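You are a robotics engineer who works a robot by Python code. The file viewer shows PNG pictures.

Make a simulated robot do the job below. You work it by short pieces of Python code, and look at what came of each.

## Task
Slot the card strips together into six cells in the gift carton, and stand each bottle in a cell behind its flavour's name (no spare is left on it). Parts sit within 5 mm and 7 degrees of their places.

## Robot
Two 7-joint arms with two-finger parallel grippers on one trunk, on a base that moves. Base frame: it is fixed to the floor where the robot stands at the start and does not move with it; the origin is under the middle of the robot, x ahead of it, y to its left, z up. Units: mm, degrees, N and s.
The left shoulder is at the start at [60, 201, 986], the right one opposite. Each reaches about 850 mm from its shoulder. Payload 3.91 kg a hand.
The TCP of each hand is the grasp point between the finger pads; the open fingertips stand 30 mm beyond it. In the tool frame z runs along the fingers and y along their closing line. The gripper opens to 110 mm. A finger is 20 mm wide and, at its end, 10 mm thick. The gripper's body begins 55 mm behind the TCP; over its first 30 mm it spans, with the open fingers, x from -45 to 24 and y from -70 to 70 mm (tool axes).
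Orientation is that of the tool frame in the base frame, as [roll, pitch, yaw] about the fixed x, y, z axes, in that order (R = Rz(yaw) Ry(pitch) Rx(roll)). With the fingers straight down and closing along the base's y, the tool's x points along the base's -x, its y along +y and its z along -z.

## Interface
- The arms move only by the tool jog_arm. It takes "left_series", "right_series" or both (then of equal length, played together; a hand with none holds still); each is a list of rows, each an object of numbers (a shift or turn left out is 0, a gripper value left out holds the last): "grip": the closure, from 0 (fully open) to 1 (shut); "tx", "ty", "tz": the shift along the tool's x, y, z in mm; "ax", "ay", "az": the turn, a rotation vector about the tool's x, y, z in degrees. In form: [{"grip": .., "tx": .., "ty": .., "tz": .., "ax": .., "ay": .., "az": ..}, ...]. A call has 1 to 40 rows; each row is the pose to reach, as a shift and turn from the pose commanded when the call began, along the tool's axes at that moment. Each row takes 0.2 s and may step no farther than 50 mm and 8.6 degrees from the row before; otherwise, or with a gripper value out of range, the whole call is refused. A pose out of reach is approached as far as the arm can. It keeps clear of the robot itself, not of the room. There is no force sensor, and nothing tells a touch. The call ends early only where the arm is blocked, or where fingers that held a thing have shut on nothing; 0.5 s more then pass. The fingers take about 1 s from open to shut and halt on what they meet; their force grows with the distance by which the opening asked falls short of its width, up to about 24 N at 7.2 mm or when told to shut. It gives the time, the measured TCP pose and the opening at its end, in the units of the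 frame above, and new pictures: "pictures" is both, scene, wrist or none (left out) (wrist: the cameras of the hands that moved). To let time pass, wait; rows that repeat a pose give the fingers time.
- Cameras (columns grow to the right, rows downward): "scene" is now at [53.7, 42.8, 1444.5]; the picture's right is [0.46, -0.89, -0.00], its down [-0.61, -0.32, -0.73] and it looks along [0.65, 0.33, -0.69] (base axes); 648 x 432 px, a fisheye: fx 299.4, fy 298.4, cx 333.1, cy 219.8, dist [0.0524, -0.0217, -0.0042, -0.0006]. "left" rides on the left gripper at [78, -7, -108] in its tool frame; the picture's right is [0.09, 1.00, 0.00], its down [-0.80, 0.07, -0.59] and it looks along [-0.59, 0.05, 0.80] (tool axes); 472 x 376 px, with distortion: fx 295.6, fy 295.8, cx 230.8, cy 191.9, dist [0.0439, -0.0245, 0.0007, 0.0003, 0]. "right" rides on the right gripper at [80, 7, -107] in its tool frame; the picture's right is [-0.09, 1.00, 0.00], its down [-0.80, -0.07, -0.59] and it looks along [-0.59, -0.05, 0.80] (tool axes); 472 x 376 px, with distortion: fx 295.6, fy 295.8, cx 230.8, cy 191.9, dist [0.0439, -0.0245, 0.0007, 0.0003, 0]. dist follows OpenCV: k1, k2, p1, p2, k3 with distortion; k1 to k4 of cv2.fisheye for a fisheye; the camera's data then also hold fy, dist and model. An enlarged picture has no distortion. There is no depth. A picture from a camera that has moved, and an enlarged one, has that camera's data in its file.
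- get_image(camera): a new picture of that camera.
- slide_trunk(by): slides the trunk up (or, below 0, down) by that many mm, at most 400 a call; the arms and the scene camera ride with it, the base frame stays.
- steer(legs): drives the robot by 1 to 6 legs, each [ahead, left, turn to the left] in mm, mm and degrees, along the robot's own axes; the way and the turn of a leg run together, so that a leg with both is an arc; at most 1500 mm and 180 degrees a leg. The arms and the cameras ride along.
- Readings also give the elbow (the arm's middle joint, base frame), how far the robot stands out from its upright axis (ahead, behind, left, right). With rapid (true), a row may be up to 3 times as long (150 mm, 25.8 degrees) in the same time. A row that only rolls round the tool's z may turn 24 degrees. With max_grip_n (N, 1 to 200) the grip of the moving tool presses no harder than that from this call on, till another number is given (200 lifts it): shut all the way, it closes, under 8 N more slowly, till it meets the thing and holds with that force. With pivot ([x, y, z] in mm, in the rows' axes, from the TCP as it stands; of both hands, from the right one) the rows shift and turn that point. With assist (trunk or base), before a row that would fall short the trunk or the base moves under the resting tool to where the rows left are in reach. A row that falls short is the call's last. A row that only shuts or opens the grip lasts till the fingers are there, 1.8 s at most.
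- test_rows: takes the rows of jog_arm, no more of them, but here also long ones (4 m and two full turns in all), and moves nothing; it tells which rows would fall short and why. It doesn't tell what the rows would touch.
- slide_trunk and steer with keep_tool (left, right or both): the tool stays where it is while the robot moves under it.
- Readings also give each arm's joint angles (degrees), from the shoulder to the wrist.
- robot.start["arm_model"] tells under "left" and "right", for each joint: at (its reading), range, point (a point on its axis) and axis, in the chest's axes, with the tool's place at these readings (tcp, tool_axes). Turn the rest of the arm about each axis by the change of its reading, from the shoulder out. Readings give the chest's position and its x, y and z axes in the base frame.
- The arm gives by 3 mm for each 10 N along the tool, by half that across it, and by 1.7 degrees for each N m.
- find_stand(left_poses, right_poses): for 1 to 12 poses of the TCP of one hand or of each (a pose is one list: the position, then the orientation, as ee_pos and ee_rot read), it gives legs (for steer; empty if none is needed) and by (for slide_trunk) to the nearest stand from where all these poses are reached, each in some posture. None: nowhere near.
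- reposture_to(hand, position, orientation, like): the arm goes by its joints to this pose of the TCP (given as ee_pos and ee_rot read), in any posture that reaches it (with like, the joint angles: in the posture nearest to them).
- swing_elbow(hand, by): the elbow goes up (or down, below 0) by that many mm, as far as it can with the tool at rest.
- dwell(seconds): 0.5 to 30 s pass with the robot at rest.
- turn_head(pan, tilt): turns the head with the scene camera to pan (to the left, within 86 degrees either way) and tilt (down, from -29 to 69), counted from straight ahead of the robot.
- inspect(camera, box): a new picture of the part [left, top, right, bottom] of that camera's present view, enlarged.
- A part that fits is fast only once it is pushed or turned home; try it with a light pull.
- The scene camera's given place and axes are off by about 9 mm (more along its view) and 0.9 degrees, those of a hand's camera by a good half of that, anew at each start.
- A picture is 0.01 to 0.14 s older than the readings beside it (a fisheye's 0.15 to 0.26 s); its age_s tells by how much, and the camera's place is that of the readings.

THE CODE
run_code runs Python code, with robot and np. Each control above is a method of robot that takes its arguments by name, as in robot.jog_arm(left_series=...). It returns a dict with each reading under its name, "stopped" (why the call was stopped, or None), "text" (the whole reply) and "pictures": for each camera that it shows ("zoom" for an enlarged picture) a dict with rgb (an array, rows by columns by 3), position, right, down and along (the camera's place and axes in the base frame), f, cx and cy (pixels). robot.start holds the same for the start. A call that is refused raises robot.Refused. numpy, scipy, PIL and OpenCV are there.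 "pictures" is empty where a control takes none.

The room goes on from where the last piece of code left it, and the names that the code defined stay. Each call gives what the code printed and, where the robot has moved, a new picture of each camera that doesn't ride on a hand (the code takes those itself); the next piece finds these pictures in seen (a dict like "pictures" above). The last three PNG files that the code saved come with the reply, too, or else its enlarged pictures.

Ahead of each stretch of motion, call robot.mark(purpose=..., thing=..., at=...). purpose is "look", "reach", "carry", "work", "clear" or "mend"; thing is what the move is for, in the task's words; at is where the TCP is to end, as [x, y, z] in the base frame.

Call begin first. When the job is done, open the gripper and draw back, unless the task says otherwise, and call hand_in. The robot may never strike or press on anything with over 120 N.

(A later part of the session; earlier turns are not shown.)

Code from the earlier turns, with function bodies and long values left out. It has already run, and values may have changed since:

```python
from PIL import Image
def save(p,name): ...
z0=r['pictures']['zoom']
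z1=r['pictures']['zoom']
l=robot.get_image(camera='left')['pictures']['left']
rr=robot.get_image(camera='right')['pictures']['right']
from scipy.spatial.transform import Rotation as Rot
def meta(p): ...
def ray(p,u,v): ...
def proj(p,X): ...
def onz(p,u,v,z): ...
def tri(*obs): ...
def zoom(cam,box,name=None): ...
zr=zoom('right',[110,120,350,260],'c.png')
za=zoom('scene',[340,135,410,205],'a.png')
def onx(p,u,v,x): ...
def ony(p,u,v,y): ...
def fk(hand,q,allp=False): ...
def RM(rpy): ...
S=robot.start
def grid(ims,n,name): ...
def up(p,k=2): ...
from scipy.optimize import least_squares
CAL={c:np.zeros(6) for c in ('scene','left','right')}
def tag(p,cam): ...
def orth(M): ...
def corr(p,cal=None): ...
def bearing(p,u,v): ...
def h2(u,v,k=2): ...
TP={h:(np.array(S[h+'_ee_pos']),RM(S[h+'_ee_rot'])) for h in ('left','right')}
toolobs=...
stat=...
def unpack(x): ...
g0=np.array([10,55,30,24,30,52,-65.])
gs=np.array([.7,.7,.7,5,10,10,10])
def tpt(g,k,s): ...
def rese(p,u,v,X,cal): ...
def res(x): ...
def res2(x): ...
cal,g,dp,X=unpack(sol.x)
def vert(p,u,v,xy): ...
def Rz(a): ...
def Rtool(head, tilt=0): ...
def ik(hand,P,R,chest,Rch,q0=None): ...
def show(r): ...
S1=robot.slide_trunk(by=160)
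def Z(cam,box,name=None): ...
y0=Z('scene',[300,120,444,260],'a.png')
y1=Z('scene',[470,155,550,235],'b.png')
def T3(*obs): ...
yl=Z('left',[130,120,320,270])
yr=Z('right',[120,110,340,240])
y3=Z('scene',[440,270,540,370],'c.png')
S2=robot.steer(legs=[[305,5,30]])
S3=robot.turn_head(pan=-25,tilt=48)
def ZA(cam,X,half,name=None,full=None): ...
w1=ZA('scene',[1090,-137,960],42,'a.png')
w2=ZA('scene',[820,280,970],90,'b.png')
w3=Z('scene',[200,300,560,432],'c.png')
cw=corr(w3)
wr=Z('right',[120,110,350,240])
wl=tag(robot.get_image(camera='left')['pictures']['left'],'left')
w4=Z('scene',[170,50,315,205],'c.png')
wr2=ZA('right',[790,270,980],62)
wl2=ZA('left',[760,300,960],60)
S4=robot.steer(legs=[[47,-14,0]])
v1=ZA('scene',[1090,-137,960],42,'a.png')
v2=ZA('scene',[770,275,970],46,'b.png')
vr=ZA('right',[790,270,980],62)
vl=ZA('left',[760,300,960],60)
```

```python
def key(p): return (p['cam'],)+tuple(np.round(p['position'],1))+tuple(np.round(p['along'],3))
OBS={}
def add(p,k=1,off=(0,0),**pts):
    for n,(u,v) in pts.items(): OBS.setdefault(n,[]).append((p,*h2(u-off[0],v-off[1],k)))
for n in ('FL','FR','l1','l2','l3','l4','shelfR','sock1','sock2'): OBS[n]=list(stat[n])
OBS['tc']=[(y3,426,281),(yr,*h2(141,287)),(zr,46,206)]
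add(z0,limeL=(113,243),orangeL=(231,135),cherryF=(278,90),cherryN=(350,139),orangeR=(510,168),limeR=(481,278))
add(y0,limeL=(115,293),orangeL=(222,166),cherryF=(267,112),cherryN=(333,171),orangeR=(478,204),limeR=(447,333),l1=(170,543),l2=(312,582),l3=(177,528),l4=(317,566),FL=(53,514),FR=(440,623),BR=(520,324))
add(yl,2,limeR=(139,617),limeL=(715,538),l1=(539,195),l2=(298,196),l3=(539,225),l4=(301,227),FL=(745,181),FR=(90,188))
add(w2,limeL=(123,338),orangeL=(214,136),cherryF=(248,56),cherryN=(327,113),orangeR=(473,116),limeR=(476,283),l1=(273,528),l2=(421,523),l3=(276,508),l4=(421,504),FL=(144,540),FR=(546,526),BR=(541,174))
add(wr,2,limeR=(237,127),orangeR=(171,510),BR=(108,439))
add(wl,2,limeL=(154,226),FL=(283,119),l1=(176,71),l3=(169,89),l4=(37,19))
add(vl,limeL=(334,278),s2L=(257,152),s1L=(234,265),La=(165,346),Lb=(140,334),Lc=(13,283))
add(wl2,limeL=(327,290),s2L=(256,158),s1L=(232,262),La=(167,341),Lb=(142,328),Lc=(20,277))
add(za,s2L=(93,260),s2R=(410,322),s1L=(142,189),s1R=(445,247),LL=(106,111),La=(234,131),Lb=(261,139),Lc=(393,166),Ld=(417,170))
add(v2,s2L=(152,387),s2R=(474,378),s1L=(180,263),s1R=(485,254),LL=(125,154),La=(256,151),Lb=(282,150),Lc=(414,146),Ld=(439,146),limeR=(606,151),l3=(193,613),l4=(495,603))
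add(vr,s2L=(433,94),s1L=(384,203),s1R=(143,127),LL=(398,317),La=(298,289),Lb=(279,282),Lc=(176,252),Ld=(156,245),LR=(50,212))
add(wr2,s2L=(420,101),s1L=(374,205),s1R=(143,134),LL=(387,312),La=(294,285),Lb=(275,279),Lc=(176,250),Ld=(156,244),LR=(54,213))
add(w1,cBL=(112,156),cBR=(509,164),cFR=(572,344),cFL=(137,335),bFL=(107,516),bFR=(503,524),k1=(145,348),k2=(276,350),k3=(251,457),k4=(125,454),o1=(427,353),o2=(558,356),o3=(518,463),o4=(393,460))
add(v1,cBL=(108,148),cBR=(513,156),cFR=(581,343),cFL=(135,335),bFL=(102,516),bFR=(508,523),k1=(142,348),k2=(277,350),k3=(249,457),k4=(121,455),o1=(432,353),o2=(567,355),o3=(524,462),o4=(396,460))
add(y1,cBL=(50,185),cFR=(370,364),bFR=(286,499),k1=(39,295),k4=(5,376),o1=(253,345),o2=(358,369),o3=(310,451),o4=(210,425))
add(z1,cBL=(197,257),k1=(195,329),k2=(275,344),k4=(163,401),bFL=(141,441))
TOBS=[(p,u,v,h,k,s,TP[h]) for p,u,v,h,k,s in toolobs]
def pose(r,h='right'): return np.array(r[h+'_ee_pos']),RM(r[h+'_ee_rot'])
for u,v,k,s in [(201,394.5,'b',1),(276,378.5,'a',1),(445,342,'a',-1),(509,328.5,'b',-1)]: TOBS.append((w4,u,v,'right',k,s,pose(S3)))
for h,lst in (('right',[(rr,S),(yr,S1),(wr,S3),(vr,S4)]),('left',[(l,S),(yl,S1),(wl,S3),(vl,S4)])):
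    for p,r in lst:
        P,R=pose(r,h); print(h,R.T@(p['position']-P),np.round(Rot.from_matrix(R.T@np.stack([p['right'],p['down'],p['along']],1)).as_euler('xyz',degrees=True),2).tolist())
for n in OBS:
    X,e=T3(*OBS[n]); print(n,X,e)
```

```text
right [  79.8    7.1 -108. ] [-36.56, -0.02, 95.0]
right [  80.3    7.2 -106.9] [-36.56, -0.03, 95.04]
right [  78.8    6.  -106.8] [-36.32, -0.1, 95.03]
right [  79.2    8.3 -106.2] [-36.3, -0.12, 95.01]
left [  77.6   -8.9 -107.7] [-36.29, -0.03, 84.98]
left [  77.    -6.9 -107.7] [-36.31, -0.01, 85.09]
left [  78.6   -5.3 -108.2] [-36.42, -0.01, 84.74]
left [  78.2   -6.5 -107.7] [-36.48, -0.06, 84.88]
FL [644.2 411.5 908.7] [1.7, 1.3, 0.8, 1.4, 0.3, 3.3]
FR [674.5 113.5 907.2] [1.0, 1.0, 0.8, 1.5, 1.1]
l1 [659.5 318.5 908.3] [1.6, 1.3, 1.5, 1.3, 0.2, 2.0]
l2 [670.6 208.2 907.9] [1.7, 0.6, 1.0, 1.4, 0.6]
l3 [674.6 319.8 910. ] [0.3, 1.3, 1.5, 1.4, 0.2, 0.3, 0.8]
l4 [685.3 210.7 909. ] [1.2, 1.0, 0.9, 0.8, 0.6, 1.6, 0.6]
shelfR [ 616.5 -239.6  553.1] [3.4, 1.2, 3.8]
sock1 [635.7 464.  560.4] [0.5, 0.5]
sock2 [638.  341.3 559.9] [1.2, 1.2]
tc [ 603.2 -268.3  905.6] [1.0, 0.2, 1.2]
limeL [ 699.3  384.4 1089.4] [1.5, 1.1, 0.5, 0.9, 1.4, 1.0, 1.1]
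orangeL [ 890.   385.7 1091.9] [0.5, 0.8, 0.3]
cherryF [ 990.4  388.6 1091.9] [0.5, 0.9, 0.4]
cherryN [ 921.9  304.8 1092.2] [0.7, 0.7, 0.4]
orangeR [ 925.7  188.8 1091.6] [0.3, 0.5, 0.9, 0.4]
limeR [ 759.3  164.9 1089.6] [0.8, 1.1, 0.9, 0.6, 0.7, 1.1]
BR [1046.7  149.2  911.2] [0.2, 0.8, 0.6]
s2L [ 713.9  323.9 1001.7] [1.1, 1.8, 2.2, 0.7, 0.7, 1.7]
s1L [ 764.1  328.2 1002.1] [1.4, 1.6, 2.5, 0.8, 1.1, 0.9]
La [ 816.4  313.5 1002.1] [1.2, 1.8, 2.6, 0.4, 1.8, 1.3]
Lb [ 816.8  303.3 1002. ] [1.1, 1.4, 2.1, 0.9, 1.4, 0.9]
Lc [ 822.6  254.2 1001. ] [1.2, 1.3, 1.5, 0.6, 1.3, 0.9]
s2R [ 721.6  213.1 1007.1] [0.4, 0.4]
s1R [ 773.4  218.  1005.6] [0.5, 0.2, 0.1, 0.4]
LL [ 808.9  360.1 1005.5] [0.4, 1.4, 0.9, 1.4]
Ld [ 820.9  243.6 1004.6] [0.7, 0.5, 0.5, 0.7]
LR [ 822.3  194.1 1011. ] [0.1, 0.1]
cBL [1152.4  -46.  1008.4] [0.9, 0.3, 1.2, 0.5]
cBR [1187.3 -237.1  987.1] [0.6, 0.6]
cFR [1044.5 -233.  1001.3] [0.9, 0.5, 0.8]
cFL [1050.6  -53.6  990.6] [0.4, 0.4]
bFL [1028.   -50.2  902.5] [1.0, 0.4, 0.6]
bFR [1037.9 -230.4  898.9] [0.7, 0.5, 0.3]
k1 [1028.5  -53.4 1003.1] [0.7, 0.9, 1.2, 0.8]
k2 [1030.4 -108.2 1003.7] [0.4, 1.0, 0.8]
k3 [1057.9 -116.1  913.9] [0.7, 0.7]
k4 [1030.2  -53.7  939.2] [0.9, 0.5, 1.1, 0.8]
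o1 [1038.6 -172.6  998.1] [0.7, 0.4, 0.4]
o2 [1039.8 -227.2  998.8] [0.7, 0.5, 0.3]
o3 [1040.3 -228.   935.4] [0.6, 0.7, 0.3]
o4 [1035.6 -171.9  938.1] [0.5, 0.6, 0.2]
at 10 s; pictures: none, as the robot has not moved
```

```python
def prep(p,u,v):
    return (np.array(p['position'],float),orth(np.stack([p['right'],p['down'],p['along']],1)),bearing(p,u,v),np.hypot(0.8/p['f'],0.0003))
SETC={}
def BA(level,verts=(),sp=0.5,sr=0.06,verbose=True):
    cams=('scene','left','right'); nm=list(OBS)
    keys=list(dict.fromkeys([key(o[0]) for n in nm for o in OBS[n]]+[key(t[0]) for t in TOBS]))
    ob=[(cams.index(p['cam']),keys.index(key(p)),i)+prep(p,u,v) for i,n in enumerate(nm) for p,u,v in OBS[n]]
    ci,ki,pi=[np.array([o[j] for o in ob]) for j in range(3)]; O,RC,B,SG=[np.array([o[j] for o in ob]) for j in range(3,7)]
    tb=[]
    for p,u,v,h,k,s,(P,R) in TOBS:
        o,Rc,b,sg=prep(p,u,v)
        if p['cam']==h: o,Rc=MOUNT[h]; tb.append((cams.index(h),o,Rc,b,sg*2,k,s,-1))
        else: tb.append((0,R.T@(o-P),R.T@Rc,b,sg*1.5,k,s,(h,tuple(P))))
    tk=list(dict.fromkeys(t[-1] for t in tb if t[-1]!=-1))
    nk=len(keys); a=25; b_=a+6*nk; c_=b_+3*len(tk)
    def f(x):
        cal=x[:18].reshape(3,6); g=x[18:25]; sc=x[a:b_].reshape(-1,6); dt=x[b_:c_].reshape(-1,3); X=x[c_:].reshape(-1,3)
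        c=cal[ci]+sc[ki]
        d=np.einsum('nji,nj->ni',RC,X[pi]-O)-c[:,:3]
        d=Rot.from_rotvec(np.radians(c[:,3:])).inv().apply(d); d/=np.linalg.norm(d,axis=1)[:,None]
        r=[((d-B)/SG[:,None]).ravel()]
        Rs=Rot.from_rotvec(np.radians(cal[:,3:])).as_matrix()
        for i,o,Rc,b,sg,k,s,t in tb:
            Y=tpt(g,k,s)+(dt[tk.index(t)] if t!=-1 else 0)
            d=Rs[i].T@(Rc.T@(Y-o)-cal[i,:3]); r.append((d/np.linalg.norm(d)-b)/sg)
        r+=[cal[0]/[6,6,9,.7,.7,.7],cal[1]/[4,4,6,.45,.45,.45],cal[2]/[4,4,6,.45,.45,.45],(g-g0)/gs,(sc/[sp,sp,sp,sr,sr,sr]).ravel(),dt.ravel()/0.9]
        for L in level: r.append(np.array([(X[nm.index(n),2]-X[nm.index(L[0]),2])/0.2 for n in L[1:] if n in nm]))
        for m,n in verts: r.append((X[nm.index(m),:2]-X[nm.index(n),:2])/0.3)
        return np.concatenate(r)
    x0=np.r_[np.concatenate([CAL[c] for c in cams]),g,np.zeros(6*nk+3*len(tk)),np.concatenate([T3(*OBS[n])[0] for n in nm])]
    s=least_squares(f,x0,loss='soft_l1',f_scale=1.5,x_scale='jac',max_nfev=40)
    sd=np.sqrt(np.diag(np.linalg.inv(s.jac.T@s.jac)))
    for i,c in enumerate(cams): CAL[c]=s.x[6*i:6*i+6].copy()
    SETC.update(dict(zip(keys,s.x[a:b_].reshape(-1,6))))
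    X=dict(zip(nm,s.x[c_:].reshape(-1,3)))
    if verbose:
      with np.printoptions(precision=2):
        for i,c in enumerate(cams): print(c,CAL[c],sd[6*i:6*i+6])
        print('g',s.x[18:25],'dt',s.x[b_:c_],'rms',np.std(s.fun[:3*len(ob)]),np.abs(s.fun).max())
        for k in keys: print(k[0],np.array(k[1:4]),SETC[k])
    return X,dict(zip(nm,sd[c_:].reshape(-1,3)))
MOUNT={'right':(np.array([79.6,7.0,-107.0]),RM([-36.4,0,95])),'left':(np.array([77.9,-6.8,-107.8]),RM([-36.35,0,85]))}
def corr(p,cal=None):
    c=CAL[p['cam']]+SETC.get(key(p),0)
    Rc=orth(np.stack([p['right'],p['down'],p['along']],1))
    q=dict(p); q['position']=np.array(p['position'])+Rc@c[:3]
    q['right'],q['down'],q['along']=(Rc@Rot.from_rotvec(np.radians(c[3:])).as_matrix()).T
    return q
LEVEL=[['l1','l2','l3','l4','FL','FR','BR'],['limeL','limeR','orangeL','orangeR','cherryF','cherryN'],['s2L','s2R','s1L','s1R','LL','La','Lb','Lc','Ld','LR'],['cBL','cBR','cFR','cFL'],['bFL','bFR','tc'],['k1','k2','o1','o2'],['k3','k4','o3','o4']]
VERT=[('k1','k4'),('k2','k3'),('o1','o4'),('o2','o3'),('cFL','bFL'),('cFR','bFR')]
X,SD=BA(LEVEL,VERT)
for n in X: print(n,X[n],SD[n])
```

```text
scene [-0.42  0.7   9.17  0.67  0.9   0.33] [0.9  0.95 1.05 0.09 0.09 0.07]
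left [ 0.99 -1.68 -0.25 -0.02  0.67  0.21] [0.27 0.51 0.86 0.11 0.09 0.07]
right [ 1.76  8.64  7.44 -0.04 -0.5   0.09] [0.3  0.52 0.85 0.12 0.1  0.08]
g [  9.67  56.13  29.92  23.32  25.37  46.09 -64.61] dt [ 0.26  0.14  0.08 -0.4   0.08  0.18  0.26 -0.67  0.28] rms 0.5634474509464306 3.101073853673
scene [  53.7   42.8 1444.5] [ 0.08  0.16 -0.11 -0.04  0.01  0.03]
left [ 325.2  260.2 1340.5] [ 0.46 -0.08 -0.03  0.02  0.08  0.01]
scene [  54.1   43.  1604.3] [-0.04 -0.14 -0.07  0.01  0.03 -0.01]
left [ 325.9  262.  1499.3] [ 0.19  0.19 -0.16 -0.01  0.02 -0.03]
scene [ 353.9   73.8 1596.9] [ 0.04 -0.08  0.29  0.01 -0.04 -0.05]
left [ 447.7  468.3 1500.4] [-0.21  0.1  -0.09 -0.01 -0.05 -0.01]
scene [ 386.    80.7 1596.9] [0.07 0.13 0.1  0.02 0.02 0.02]
right [ 290.7  -65.5 1321.2] [ 0.1  -0.29  0.03  0.04  0.02  0.01]
right [ 290.7  -64.5 1480.1] [-0.    0.15  0.02 -0.02  0.   -0.01]
left [ 480.6  476.  1499.8] [-0.15 -0.17 -0.18  0.02 -0.03  0.01]
right [ 578.2  165.1 1480. ] [ 0.09 -0.12 -0.08  0.02  0.   -0.  ]
right [ 609.6  172.7 1480.2] [-0.17  0.06  0.13 -0.02 -0.02 -0.01]
FL [644.1 410.  910.1] [1.1 0.8 1.4]
FR [673.1 113.1 910. ] [1.2 0.7 1.4]
l1 [659.  317.2 910.1] [1.1 0.7 1.4]
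l2 [669.5 207.4 910.1] [1.1 0.7 1.4]
l3 [674.8 319.3 910.1] [1.1 0.7 1.4]
l4 [685.2 209.9 910.1] [1.1 0.7 1.4]
shelfR [ 616.  -238.8  554. ] [4.8 3.5 8.7]
sock1 [633.  461.1 566.8] [ 4.7  4.6 10.2]
sock2 [635.7 339.6 565.8] [4.4 3.1 9.2]
tc [ 608.5 -270.6  900.8] [1.7 1.3 2.2]
limeL [ 699.1  383.1 1091. ] [0.8 0.6 1.3]
orangeL [ 891.8  386.9 1091. ] [1.5 1.  1.3]
cherryF [ 992.5  390.  1091. ] [1.8 1.1 1.3]
cherryN [ 924.5  306.1 1091. ] [1.6 0.9 1.3]
orangeR [ 927.8  189.6 1091. ] [1.4 0.8 1.3]
limeR [ 759.1  164.9 1091. ] [1.  0.6 1.3]
BR [1049.9  150.   910.1] [2.1 1.1 1.4]
s2L [ 713.9  323.  1004. ] [0.9 0.7 1.3]
s1L [ 764.   327.4 1004. ] [1.  0.7 1.3]
La [ 816.2  312.7 1004. ] [1.1 0.7 1.3]
Lb [ 816.7  302.6 1004. ] [1.1 0.7 1.3]
Lc [ 821.9  253.5 1003.9] [1.1 0.7 1.3]
s2R [ 724.3  213.6 1004. ] [1.  0.7 1.3]
s1R [ 775.2  218.5 1004. ] [1.  0.7 1.3]
LL [ 810.9  361.3 1004. ] [1.1 0.8 1.3]
Ld [ 822.5  244.  1003.9] [1.1 0.7 1.3]
LR [ 827.  195. 1004.] [1.1 0.7 1.3]
cBL [1154.5  -45.6 1008.7] [3.  1.2 1.9]
cBR [1160.8 -225.4 1008.7] [3.1 1.6 1.9]
cFR [1038.5 -229.3 1008.6] [2.5 1.4 1.9]
cFL [1031.8  -49.5 1008.7] [2.4 1.1 1.9]
bFL [1031.7  -50.   900.8] [2.4 1.1 2.2]
bFR [1038.5 -229.4  900.8] [2.5 1.5 2.2]
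k1 [1031.3  -53.1 1002.4] [2.2 1.  1.7]
k2 [1033.6 -108.1 1002.5] [2.2 1.1 1.7]
k3 [1033.6 -108.2  940. ] [2.2 1.1 1.9]
k4 [1031.3  -53.2  940. ] [2.2 1.  1.9]
o1 [1035.9 -170.7 1002.4] [2.3 1.2 1.8]
o2 [1037.9 -225.4 1002.4] [2.3 1.4 1.8]
o3 [1037.8 -225.5  940. ] [2.3 1.4 1.9]
o4 [1035.8 -170.8  940.1] [2.3 1.2 1.9]
at 10 s; pictures: none, as the robot has not moved
```

```python
from scipy.interpolate import PchipInterpolator
from scipy.spatial.transform import Slerp
from scipy.ndimage import gaussian_filter1d
LAST=S4
def campose(p):
    o,Rm=MOUNT['right']; R=orth(np.stack([p['right'],p['down'],p['along']],1))@Rm.T
    return np.array(p['position'])-R@o,R
def meas(r=None):
    r=r or LAST; P,R=pose(r); p=robot.get_image(camera='right')['pictures']['right']; P2,R2=campose(p)
    return (P+P2)/2,Rot.from_matrix([R,R2]).mean().as_matrix()
CMD=list(meas()); GRIP=0.0; LOG=[]
def row(P,R,g=None):
    t=CMD[1].T@(np.array(P)-CMD[0]); a=Rot.from_matrix(CMD[1].T@R).as_rotvec(degrees=True)
    d=dict(zip(('tx','ty','tz','ax','ay','az'),[float(v) for v in np.r_[t,a]]))
    if g is not None: d['grip']=float(np.clip(g,0,1))
    return d
def G(w): return 1-w/110
def plan(wps,v=40,w=7,blend=25,nmin=2):
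    # wps: (P,R[,opening]); corners are rounded, the speed is eased at both ends
    Ps=[CMD[0]]+[np.array(q[0],float) for q in wps]; Rs=Rot.from_matrix([CMD[1]]+[q[1] for q in wps]); gs_=[GRIP]
    for q in wps: gs_.append(G(q[2]) if len(q)>2 and q[2] is not None else gs_[-1])
    c=np.r_[0,np.cumsum([max(np.linalg.norm(Ps[i+1]-Ps[i])/v,np.degrees((Rs[i].inv()*Rs[i+1]).magnitude())/w,1e-3) for i in range(len(wps))])]
    N=2000; s=np.linspace(0,c[-1],N); rv=np.array([(Rs[0].inv()*r).as_rotvec() for r in Slerp(c,Rs)(np.clip(s,0,c[-1]))])
    D=np.c_[np.stack([np.interp(s,c,np.array(Ps)[:,k]) for k in range(3)],1),rv,np.interp(s,c,gs_)]
    if len(wps)>1 and blend>0:
        E=np.vstack([2*D[0]-D[:0:-1],D,2*D[-1]-D[-2::-1]]); D=gaussian_filter1d(E,min(blend/v/c[-1]*N,N/5),axis=0)[N-1:2*N-1]
    n=max(nmin,int(np.ceil(c[-1]+1.5))); sp=np.minimum(1,np.minimum(np.arange(n)+.8,np.arange(n)[::-1]+.6)/2.2); u=np.cumsum(sp)/sp.sum()
    return [(D[i,:3],(Rs[0]*Rot.from_rotvec(D[i,3:6])).as_matrix(),D[i,6] if len(set(gs_))>1 else None) for i in np.round(u*(N-1)).astype(int)]
def run(path,quiet=False,**kw):
    global LAST,GRIP
    r=robot.jog_arm(right_series=[row(*q) for q in path],**kw); LAST=r
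    gl=[q[2] for q in path if q[2] is not None]
    if gl: GRIP=gl[-1]
    P,R=meas()
    if r['stopped']: print('STOPPED',r['text']); CMD[:]=P,R
    else: CMD[:]=np.array(path[-1][0],float),path[-1][1]
    e=P-CMD[0]; a=Rot.from_matrix(R@CMD[1].T).as_rotvec(degrees=True); LOG.append((CMD[0].copy(),CMD[1].copy(),e,a))
    extra=[t for t in r['text'].split('\n') if t.split(':')[0] not in r]
    print('t',r['time'],'tcp',P,'err',e,np.round(a,2).tolist(),'w',r['right_width'],'q',r['right_joint angles'],'elb',r['right_elbow'],'trunk',r['trunk travel left (down, up)'][1],extra)
    return r
def go(*wps,v=40,w=7,blend=25,nmin=2,**kw): return run(plan(wps,v,w,blend,nmin),**kw)
def test(*wps): print(robot.test_rows(right_series=[row(q[0],q[1]) for q in wps])['text'])
def grip(wd,**kw): return run([(CMD[0],CMD[1],G(wd))],**kw)
RL=Rtool(95.55); RC=Rtool(92.1)
test(([819,278,1060],RL),([819,278,998],RL),([819,278,1200],RL),([1000,-50,1200],RC),([1070,-138.5,1120],RC),([1080,-138,1080],RC),([1096.4,-137.5,1030],RC),([1096.4,-137.5,990],RC))
test(([819,278,1200],RL),([1000,-50,1200],RC),([1085,-138.5,1112],RC),([1096.4,-137.5,1108],RC))
test(([819,278,1200],Rtool(40,25)),([992,390,1130],Rtool(40,25)),([992,390,1080],Rtool(40,25)),([900,250,1250],Rtool(20,25)),([1126,-195,1205],Rtool(0,25)))
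```

```text
every row is in reach
every row is in reach
every row is in reach
at 10 s; pictures: scene
```

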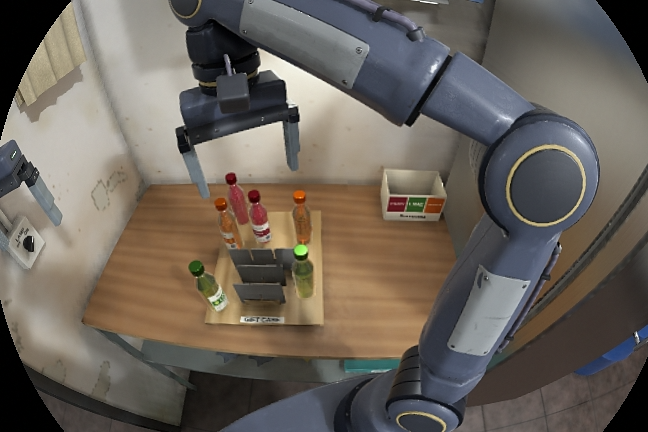

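```python
robot.mark(purpose='reach',thing='long card strip',at=[819,278,998])
go(([819.2,278.2,1180],RL,32),([819.2,278.2,1090],RL,32))
def IM(cam): return tag(robot.get_image(camera=cam)['pictures'][cam],cam)
A1=dict(r=LAST,pose=meas()); A1['w']=IM('right'); 
A1['z1']=Z('right',[100,30,350,229]); A1['z2']=Z('right',[0,90,200,250]); A1['z3']=Z('right',[250,60,472,237])
Image.fromarray(up(A1['w'])).save('a.png'); Image.fromarray(up(A1['z1'])).save('b.png')
A1['s']=ZA('scene',[819,278,1070],55,'c.png')
```

```text
t 13.4 tcp [ 817.9  277.3 1089.7] err [-1.3 -0.9 -0.3] [0.14, 0.11, -0.27] w 32.3 q [-14.1, 41.5, 9.9, 78.9, -26.6, 70.1, -32.9] elb [679.8, 14.3, 1402.2] trunk 1.0 []
at 13 s; pictures: scene, a.png, b.png, c.png
```

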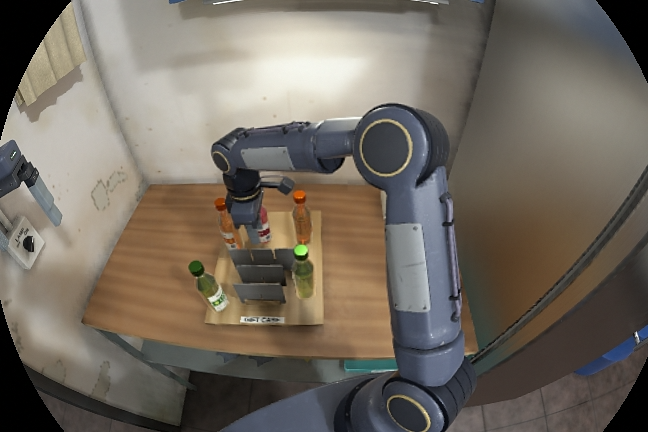

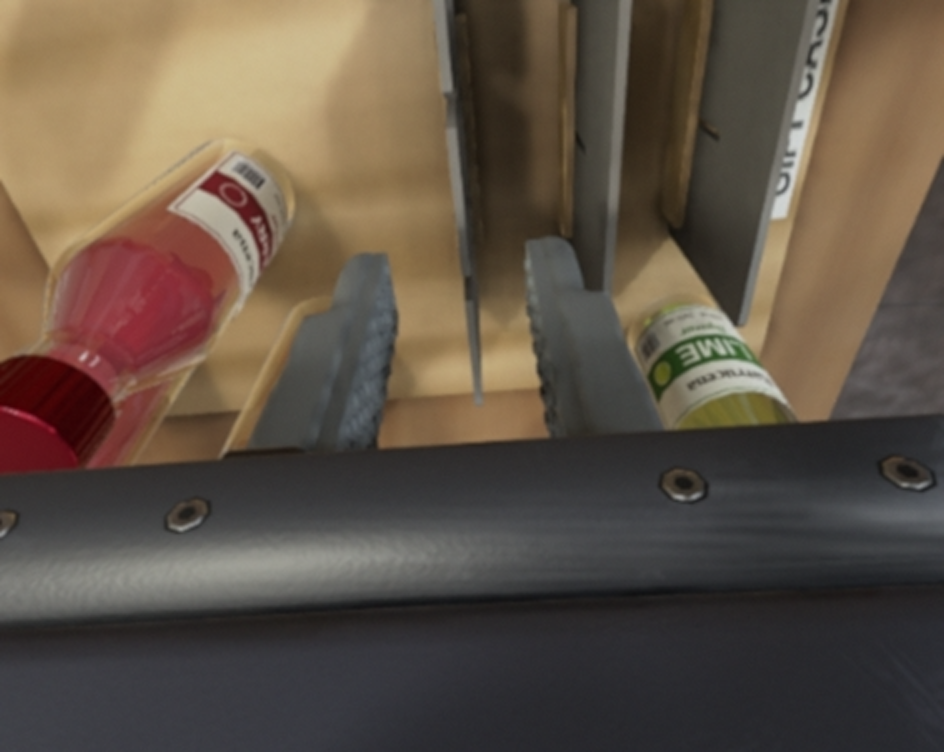

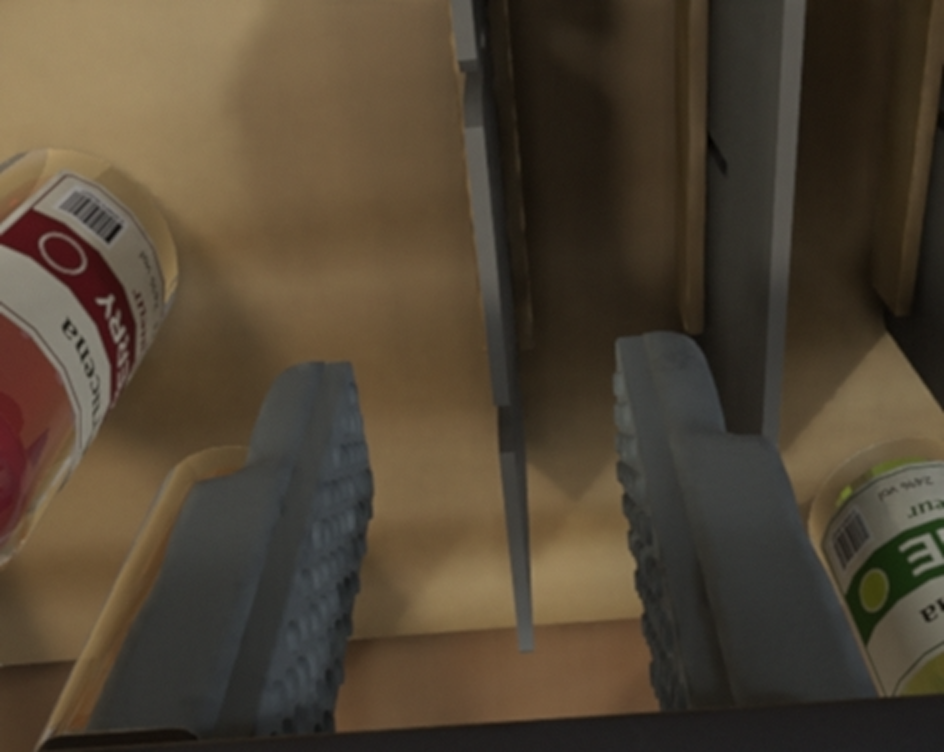

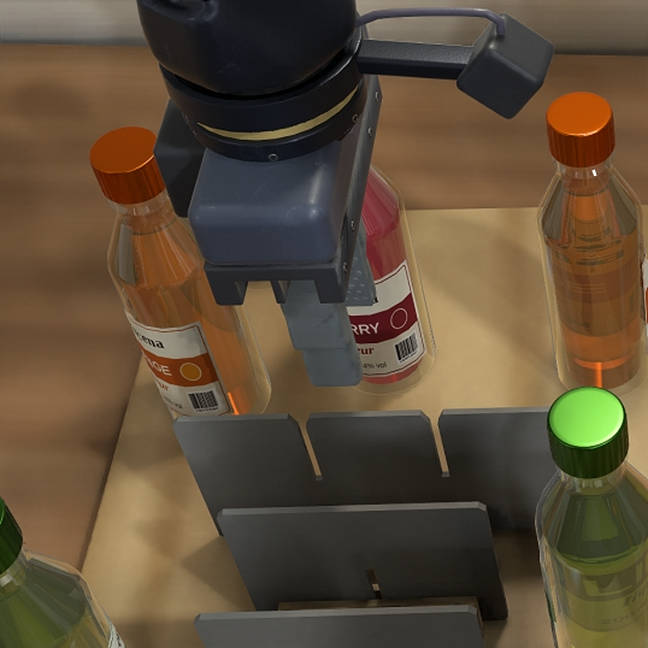

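```python
print({n:((proj(corr(A1['z1']),X[n])[0]+.5)*2-.5).round() for n in ('Ld','Lc','Lb','La','LL')})
add(A1['z1'],2,Ld=(466,61),Lc=(472,125),Lb=(501,405),La=(508,451),LL=(526,651))
add(A1['w'],2,s2L=(743,323),l1=(787,217))
add(A1['s'],orangeR=(580,115),limeR=(587,417),LL=(177,419),La=(290,415),Lb=(312,414),Lc=(421,410),Ld=(443,410),s1L=(222,510),s1R=(488,504))
X,SD=BA(LEVEL,VERT)
for n in ('LL','La','Lb','Lc','Ld','LR','s1L','s1R','s2L','s2R','cBL','cBR','cFR','cFL','bFL'): print(n,X[n],SD[n])
def toolcam(p):
    o,Rm=MOUNT['right']; c=CAL['right']; q=dict(p); q['position']=o+Rm@c[:3]
    q['right'],q['down'],q['along']=(Rm@Rot.from_rotvec(np.radians(c[3:])).as_matrix()).T; return q
tc=toolcam(A1['z1'])
print((proj(tc,[[9.67,-17.3,29.9],[9.67,17.3,29.9]])+.5)*2-.5)
dz=A1['pose'][0][2]-X['La'][2]
print([onz(tc,*h2(*uv),dz) for uv in [(466,61),(472,125),(501,405),(508,451),(526,651),(456,61),(476,60),(519,651),(533,650)]])
```

```text
{'Ld': array([458.,  63.]), 'Lc': array([462., 128.]), 'Lb': array([495., 406.]), 'La': array([498., 454.]), 'LL': array([522., 652.])}
scene [-0.38  0.55  9.09  0.62  0.9   0.34] [0.87 0.93 1.   0.08 0.08 0.06]
left [ 1.04 -1.48 -0.28  0.06  0.65  0.23] [0.24 0.48 0.83 0.09 0.07 0.07]
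right [ 1.7   8.88  7.41  0.06 -0.49  0.09] [0.25 0.48 0.81 0.09 0.08 0.08]
g [  9.67  56.16  29.95  23.21  25.37  46.1  -64.65] dt [ 0.31  0.13  0.31 -0.33 -0.04  0.32  0.35 -0.69  0.43] rms 0.6307799830992784 5.867659883316839
scene [  53.7   42.8 1444.5] [ 0.07  0.12 -0.15 -0.03  0.    0.04]
left [ 325.2  260.2 1340.5] [ 0.46 -0.06 -0.05  0.01  0.08  0.01]
scene [  54.1   43.  1604.3] [-0.05 -0.18 -0.02  0.02  0.02 -0.01]
left [ 325.9  262.  1499.3] [ 0.19  0.23 -0.17 -0.02  0.02 -0.03]
scene [ 353.9   73.8 1596.9] [ 0.04 -0.03  0.31  0.01 -0.03 -0.05]
left [ 447.7  468.3 1500.4] [-0.19  0.05 -0.1  -0.01 -0.05 -0.01]
right [ 817.7  196.7 1196.2] [-0.33  0.23 -0.01 -0.01 -0.01 -0.01]
scene [ 386.    80.7 1596.9] [0.12 0.19 0.12 0.01 0.02 0.02]
right [ 290.7  -65.5 1321.2] [ 0.08 -0.26  0.02  0.04  0.01  0.01]
right [ 290.7  -64.5 1480.1] [-0.02  0.17  0.02 -0.03 -0.   -0.01]
left [ 480.6  476.  1499.8] [-0.13 -0.24 -0.18  0.03 -0.03  0.01]
right [ 578.2  165.1 1480. ] [ 0.09 -0.2  -0.11  0.02  0.    0.  ]
scene [ 386.7   81.2 1596.9] [ 0.01  0.13  0.02 -0.02  0.01 -0.01]
right [ 609.6  172.7 1480.2] [-0.16 -0.03  0.07 -0.01 -0.02 -0.  ]
LL [ 810.   361.1 1004.2] [0.6 0.6 1.1]
La [ 815.   312.2 1004.3] [0.6 0.5 1.1]
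Lb [ 815.8  302.3 1004.2] [0.6 0.5 1.1]
Lc [ 820.9  253.3 1004.2] [0.6 0.5 1.1]
Ld [ 821.5  243.8 1004.2] [0.6 0.5 1.1]
LR [ 826.   194.7 1004.2] [0.7 0.6 1.1]
s1L [ 763.2  327.2 1004.3] [0.6 0.5 1.1]
s1R [ 774.2  218.  1004.2] [0.6 0.5 1.1]
s2L [ 713.1  322.6 1004.2] [0.5 0.5 1.1]
s2R [ 723.5  213.4 1004.3] [0.7 0.6 1.1]
cBL [1152.6  -45.6 1008.9] [2.6 0.9 1.8]
cBR [1159.  -225.1 1008.9] [2.6 1.3 1.8]
cFR [1037.  -229.  1008.9] [2.1 1.2 1.8]
cFL [1030.3  -49.5 1008.9] [2.  0.8 1.8]
bFL [1030.2  -49.9  901.1] [2.  0.9 2. ]
[[350.1 362.5]
 [618.1 339.5]]
[array([33.8, -1. , 85.4]), array([24.4, -1.1, 85.4]), array([-25. ,  -0.9,  85.4]), array([-34.7,  -0.4,  85.4]), array([-83.8,  -0.7,  85.4]), array([34. , -2.6, 85.4]), array([33.8,  0.5, 85.4]), array([-83.6,  -2.2,  85.4]), array([-83.6,   0.8,  85.4])]
at 13 s; pictures: none, as the robot has not moved
```

```python
def sync(k=0.7):
    P,R=meas(); a=Rot.from_matrix(R@CMD[1].T).as_rotvec()
    CMD[0]=CMD[0]+k*(P-CMD[0]); CMD[1]=Rot.from_rotvec(k*a).as_matrix()@CMD[1]
sync(0.8)
go(([818.7,277.9,998],RL),v=30)
A2=dict(pose=meas(),w=IM('right'),s=ZA('scene',[819,278,1020],50))
grip(0)
A3=dict(pose=meas(),w=IM('right'),z=Z('right',[100,0,350,199]),s=ZA('scene',[819,278,1020],50,'b.png'))
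grid([A2['w'],A3['w']],2,'a.png')
```

```text
t 14.8 tcp [817.1 276.7 998.2] err [-1.6 -1.2  0.2] [-0.06, -0.1, 0.22] w 32.3 q [-12.1, 48.6, 7.3, 84.4, -29.9, 57.2, -30.9] elb [705.5, 36.7, 1374.4] trunk 1.0 []
t 15.5 tcp [817.1 276.5 998.5] err [-1.6 -1.4  0.5] [-0.13, -0.11, 0.2] w 2.2 q [-12.1, 48.6, 7.3, 84.4, -29.9, 57.2, -30.9] elb [703.4, 37.6, 1374.1] trunk 1.0 []
at 16 s; pictures: scene, b.png, a.png
```

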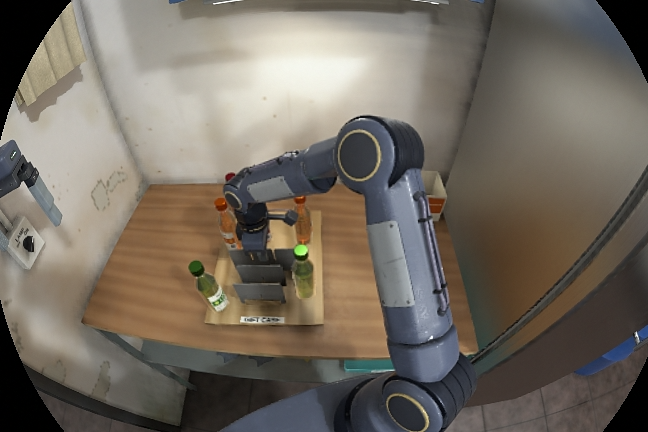

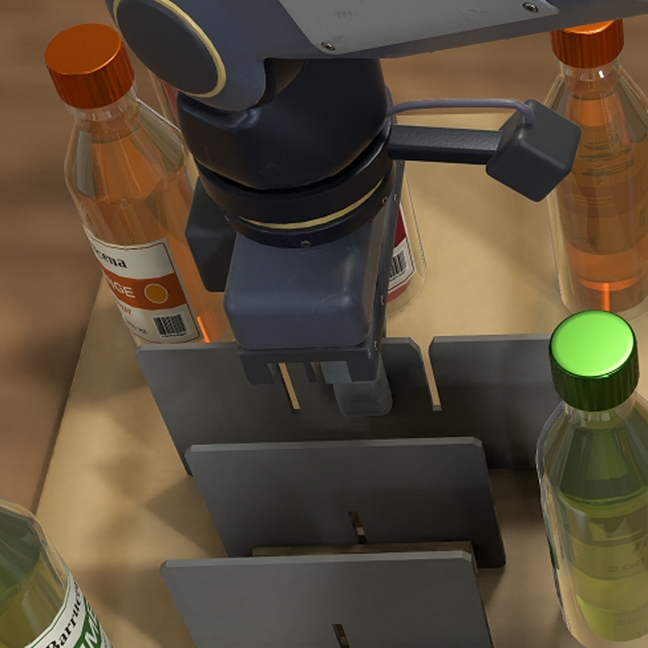

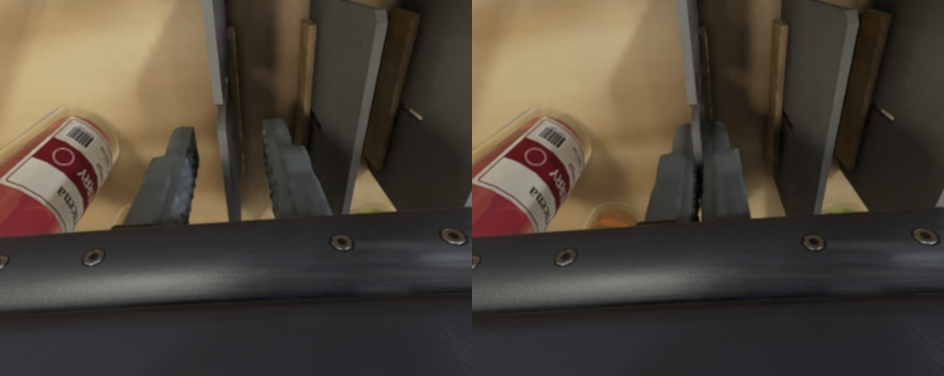

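```python
robot.mark(purpose='carry',thing='long card strip',at=[1095,-137,992])
sync(0.7); P0=CMD[0].copy()
go(([P0[0],P0[1],1215],CMD[1]),([1020,-50,1205],RC),([1080,-138,1140],RC),([1080,-138,1115],RC),blend=20)
B1=dict(pose=meas(),w=IM('right'),z=Z('right',[60,0,400,270]),s=ZA('scene',[1085,-137,1030],50,'b.png'))
Image.fromarray(up(B1['w'])).save('a.png')
```

```text
t 20.9 tcp [1082.9 -137.  1115.5] err [2.9 1.  0.5] [-0.28, -0.0, 0.16] w 2.1 q [30.2, 51.5, 3.0, 23.6, -20.2, 94.5, -95.1] elb [767.8, -124.3, 1295.9] trunk 1.0 []
at 21 s; pictures: scene, b.png, a.png
```

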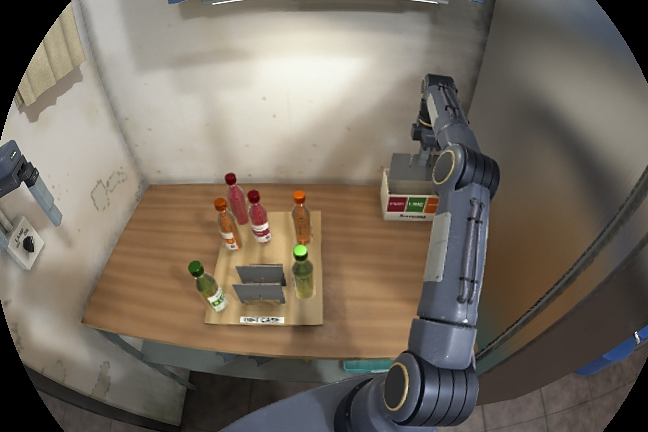

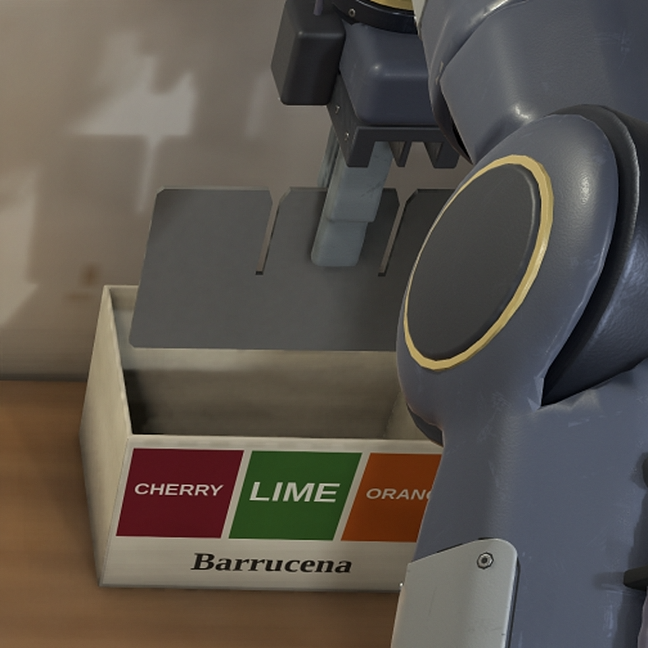

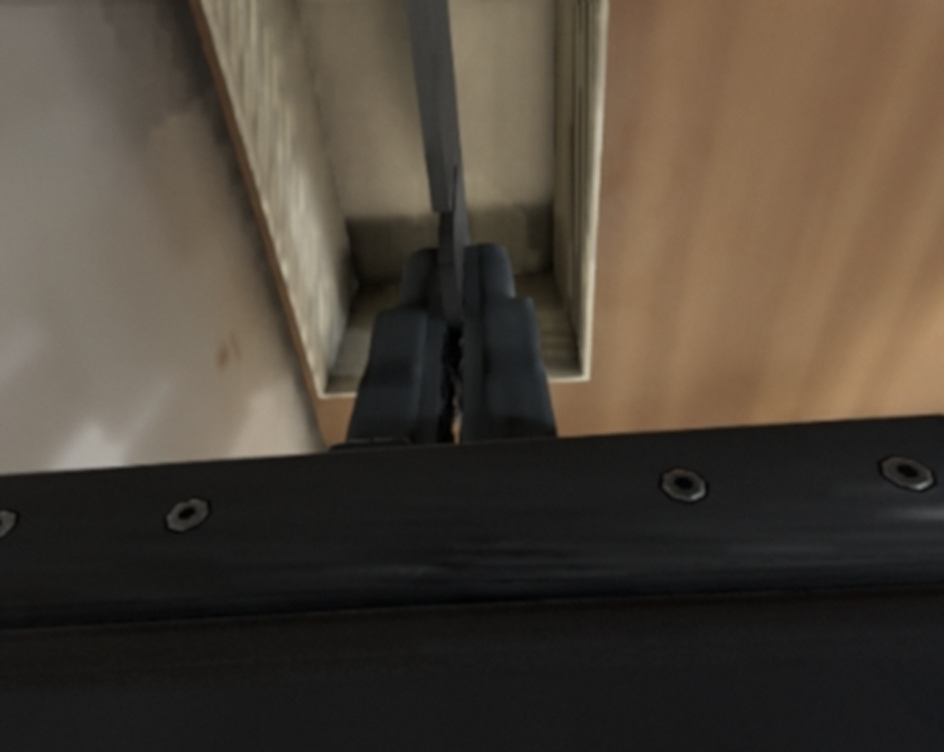

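```python
B1['s2']=ZA('scene',[1085,-105,1045],27,'a.png')
B1['z2']=Z('right',[145,85,310,216]); 
def bright(p,k=2,gam=0.6): return (255*(up(p,k)/255.)**gam).astype(np.uint8)
Image.fromarray(bright(B1['z2'])).save('b.png'); Image.fromarray(bright(B1['z'])).save('c.png')
```

```text
at 21 s; pictures: a.png, b.png, c.png
```

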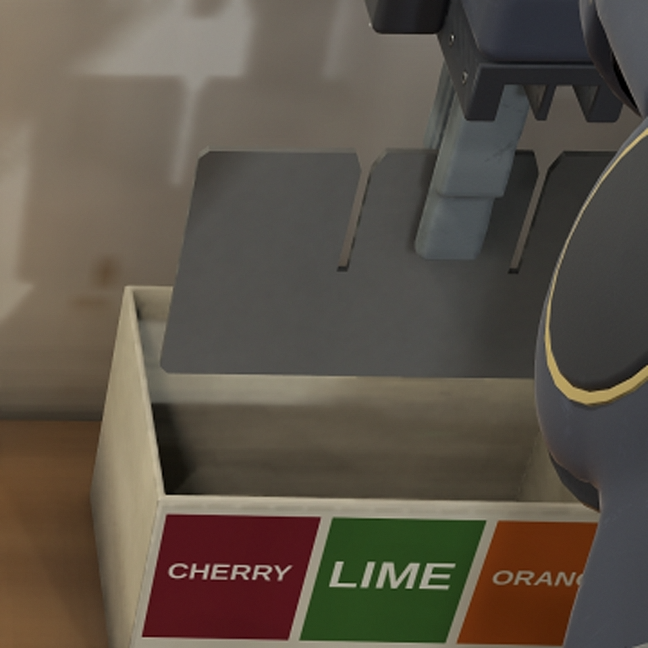

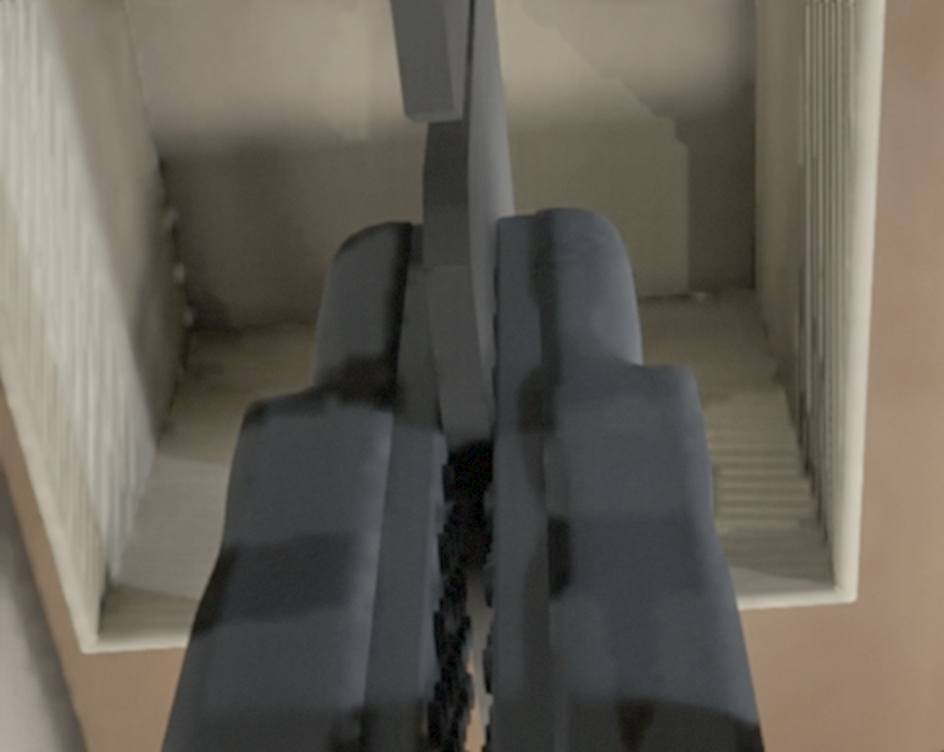

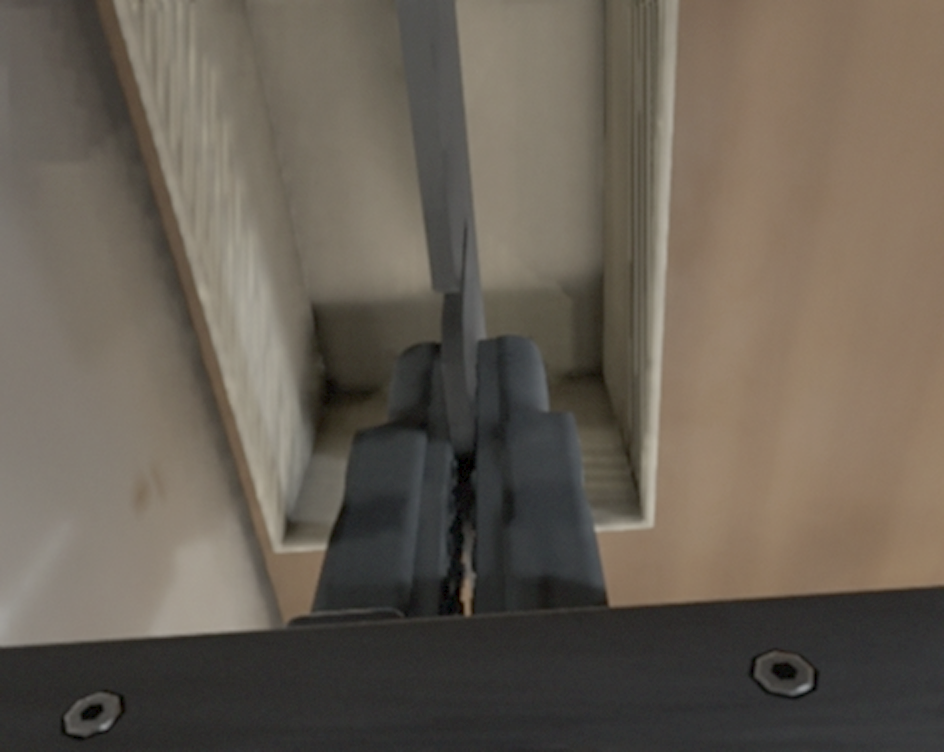

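```python
add(B1['z2'],2,cBL=(80,653),cFL=(858,602),fFL=(757,289),fBL=(191,334))
add(B1['s2'],cBL=(125,286),cFL=(158,500),k1=(170,514),k2=(321,517),k3=(289,639),k4=(142,636))
LEVEL.append(['fFL','fBL'])
OBS.pop('fFL');OBS.pop('fBL');LEVEL.pop()
X,SD=BA(LEVEL,VERT)
for n in ('cBL','cBR','cFR','cFL','bFL','l1','La','limeL'): print(n,X[n],SD[n])
def onp(p,u,v,P,n):
    o,d=ray(p,u,v); return o+d*((np.array(P)-o)@n)/(d@n)
CC=np.mean([X[n] for n in ('cBL','cBR','cFR','cFL')],0); d=X['cBL']+X['cFL']-X['cBR']-X['cFR']; YAW=np.degrees(np.arctan2(d[1],d[0]))-90; print(CC,YAW)
def inC(P): q=Rz(-YAW)@(np.array(P)-CC); q[2]=P[2]; return q
def outC(x,y,z): q=CC+Rz(YAW)@np.array([x,y,0.]); q[2]=z; return q
zr_=CC[2]; cz=corr(B1['z']); c2=corr(B1['z2']); cs=corr(B1['s2'])
print('front outer',inC(onz(cz,*h2(679,2),zr_)),inC(onz(cz,*h2(654,527),zr_)),'back outer',inC(onz(cz,*h2(111,2),zr_)),inC(onz(cz,*h2(274,551),zr_)))
print('inner',inC(onz(c2,*h2(98,640),zr_)),inC(onz(c2,*h2(838,591),zr_)),'scene inner',inC(onz(cs,164,493,zr_)),inC(onz(cs,133,290,zr_)),inC(onz(cs,150,400,zr_)))
ey=Rz(YAW)[:,1]
print('floor',inC(onp(c2,*h2(757,289),outC(0,87,0),ey)),inC(onp(c2,*h2(191,334),outC(0,87,0),ey)))
P,R=B1['pose']; print('tcp',inC(P),Rot.from_matrix(R@Rtool(90+YAW).T).as_rotvec(degrees=True).round(2).tolist())
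n=R[:,1]
for nme,uv,off in [('botL',(161,368),1.5),('bot',(170,373),1.5),('botR',(530,378),1.5),('left mid',(178,265),-1.5),('LL',(207,151),-1.5),('La',(354,152),-1.5),('Lb',(386,149),-1.5),('slot1',(343,271),1.5),('slot2',(514,274),1.5),('tipL',(421,258),11),('tipR',(475,260),11)]:
    Q=onp(cs,*uv,P+n*off,n); print(nme,inC(Q),R.T@(Q-P))
```

```text
scene [-0.27  0.63  9.1   0.64  0.89  0.33] [0.81 0.89 0.98 0.07 0.07 0.06]
left [ 1.02 -1.51 -0.3   0.05  0.65  0.23] [0.24 0.48 0.82 0.08 0.07 0.07]
right [ 1.67  8.85  7.39  0.04 -0.47  0.07] [0.24 0.48 0.81 0.09 0.08 0.07]
g [  9.67  56.16  29.95  23.22  25.38  46.11 -64.64] dt [ 0.32  0.14  0.28 -0.37 -0.03  0.29  0.34 -0.68  0.43] rms 0.6291557552306717 5.882574653771211
scene [  53.7   42.8 1444.5] [ 0.1   0.11 -0.14 -0.03  0.    0.04]
left [ 325.2  260.2 1340.5] [ 0.46 -0.05 -0.05  0.01  0.08  0.01]
scene [  54.1   43.  1604.3] [-0.03 -0.17 -0.02  0.02  0.02 -0.01]
left [ 325.9  262.  1499.3] [ 0.19  0.23 -0.17 -0.02  0.02 -0.03]
scene [ 353.9   73.8 1596.9] [ 0.03 -0.06  0.32  0.01 -0.04 -0.06]
left [ 447.7  468.3 1500.4] [-0.19  0.04 -0.1  -0.01 -0.05 -0.01]
right [ 817.7  196.7 1196.2] [-0.38  0.32  0.02 -0.01 -0.01 -0.01]
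scene [ 386.    80.7 1596.9] [0.1  0.17 0.13 0.01 0.01 0.01]
right [ 290.7  -65.5 1321.2] [ 0.08 -0.25  0.03  0.03  0.01  0.01]
right [ 290.7  -64.5 1480.1] [-0.02  0.18  0.02 -0.03 -0.   -0.01]
left [ 480.6  476.  1499.8] [-0.13 -0.25 -0.19  0.03 -0.03  0.01]
right [ 578.2  165.1 1480. ] [ 0.1  -0.2  -0.11  0.02  0.    0.  ]
scene [ 386.7   81.2 1596.9] [-0.01  0.11  0.02 -0.02  0.01 -0.01]
right [ 609.6  172.7 1480.2] [-0.16 -0.02  0.07 -0.01 -0.02 -0.  ]
right [1079.  -216.3 1222.8] [ 0.08 -0.13 -0.01  0.01  0.01 -0.  ]
scene [ 387.7   79.7 1596.8] [-0.    0.04 -0.03 -0.    0.01  0.01]
cBL [1153.   -45.2 1008.8] [0.7 0.6 1.1]
cBR [1159.6 -224.9 1008.8] [1.1 0.9 1.1]
cFR [1037.5 -228.9 1008.8] [0.8 0.8 1.1]
cFL [1030.9  -49.1 1008.9] [0.6 0.6 1.1]
bFL [1030.7  -49.7  901. ] [0.6 0.7 1.2]
l1 [658.4 317.1 910.4] [0.7 0.5 1.1]
La [ 815.   312.3 1004.4] [0.6 0.5 1. ]
limeL [ 698.4  382.9 1091.2] [0.5 0.4 1.1]
[1095.3 -137.  1008.8] 2.1189532076543287
front outer [ -61.4  -50.3 1008.8] [ -61.    89.9 1008.8] back outer [  61.1  -61.5 1008.8] [  60.8   88.8 1008.8]
inner [  57.7   87.4 1008.8] [ -58.    87.9 1008.8] scene inner [ -57.3   87.8 1008.8] [  58.3   87.2 1008.8] [  -6.9   87.5 1008.8]
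floor [-58.1  87.  904.1] [ 58.6  87.  903.7]
tcp [ -12.4    0.5 1115.5] [-0.28, -0.01, 0.14]
botL [ -14.1   87.3 1030. ] [-87.2   1.5  85.1]
bot [ -14.1   83.8 1027.8] [-83.7   1.5  87.3]
botR [ -13.8  -45.8 1028.2] [45.9  1.5 87.5]
left mid [ -11.1   87.5 1073.6] [-87.2  -1.5  41.5]
LL [ -11.1   85.  1120.6] [-84.5  -1.5  -5.5]
La [ -11.    36.2 1121.2] [-35.6  -1.5  -5.8]
Lb [ -11.    25.8 1122.6] [-25.3  -1.5  -7.2]
slot1 [ -14.    30.9 1074.5] [-30.6   1.5  40.9]
slot2 [ -13.8  -28.3 1074.4] [28.6  1.5 41.3]
tipL [ -23.4    8.6 1087.7] [-8.2 11.  27.8]
tipR [ -23.4   -9.8 1087.2] [10.2 11.  28.4]
at 21 s; pictures: none, as the robot has not moved
```

```python
sync(1.0)
RC=Rot.from_euler('x',-0.1,degrees=True).as_matrix()@Rtool(90+YAW)
go((outC(-10,-0.8,1100),RC),(outC(0,-0.8,1035),RC),(outC(0,-0.8,999),RC),v=18,blend=6)
def look(name,X,half=30,box=(60,0,400,270)):
    D=dict(pose=meas(),w=IM('right'),z=Z('right',list(box)),s=ZA('scene',X,half,'b.png')); Image.fromarray(bright(D['z'])).save('a.png'); globals()[name]=D
    print('tcp in carton',inC(D['pose'][0])); return D
look('B2',[1090,-105,985],32);
```

```text
t 23.0 tcp [1095.2 -137.8  998.6] err [-0.1  0.1 -0.4] [0.26, 0.09, 0.07] w 2.1 q [33.9, 58.3, 3.1, 30.6, -19.5, 80.5, -94.3] elb [785.0, -127.7, 1255.9] trunk 1.0 []
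tcp in carton [ -0.1  -0.7 998.6]
at 23 s; pictures: scene, b.png, a.png
```

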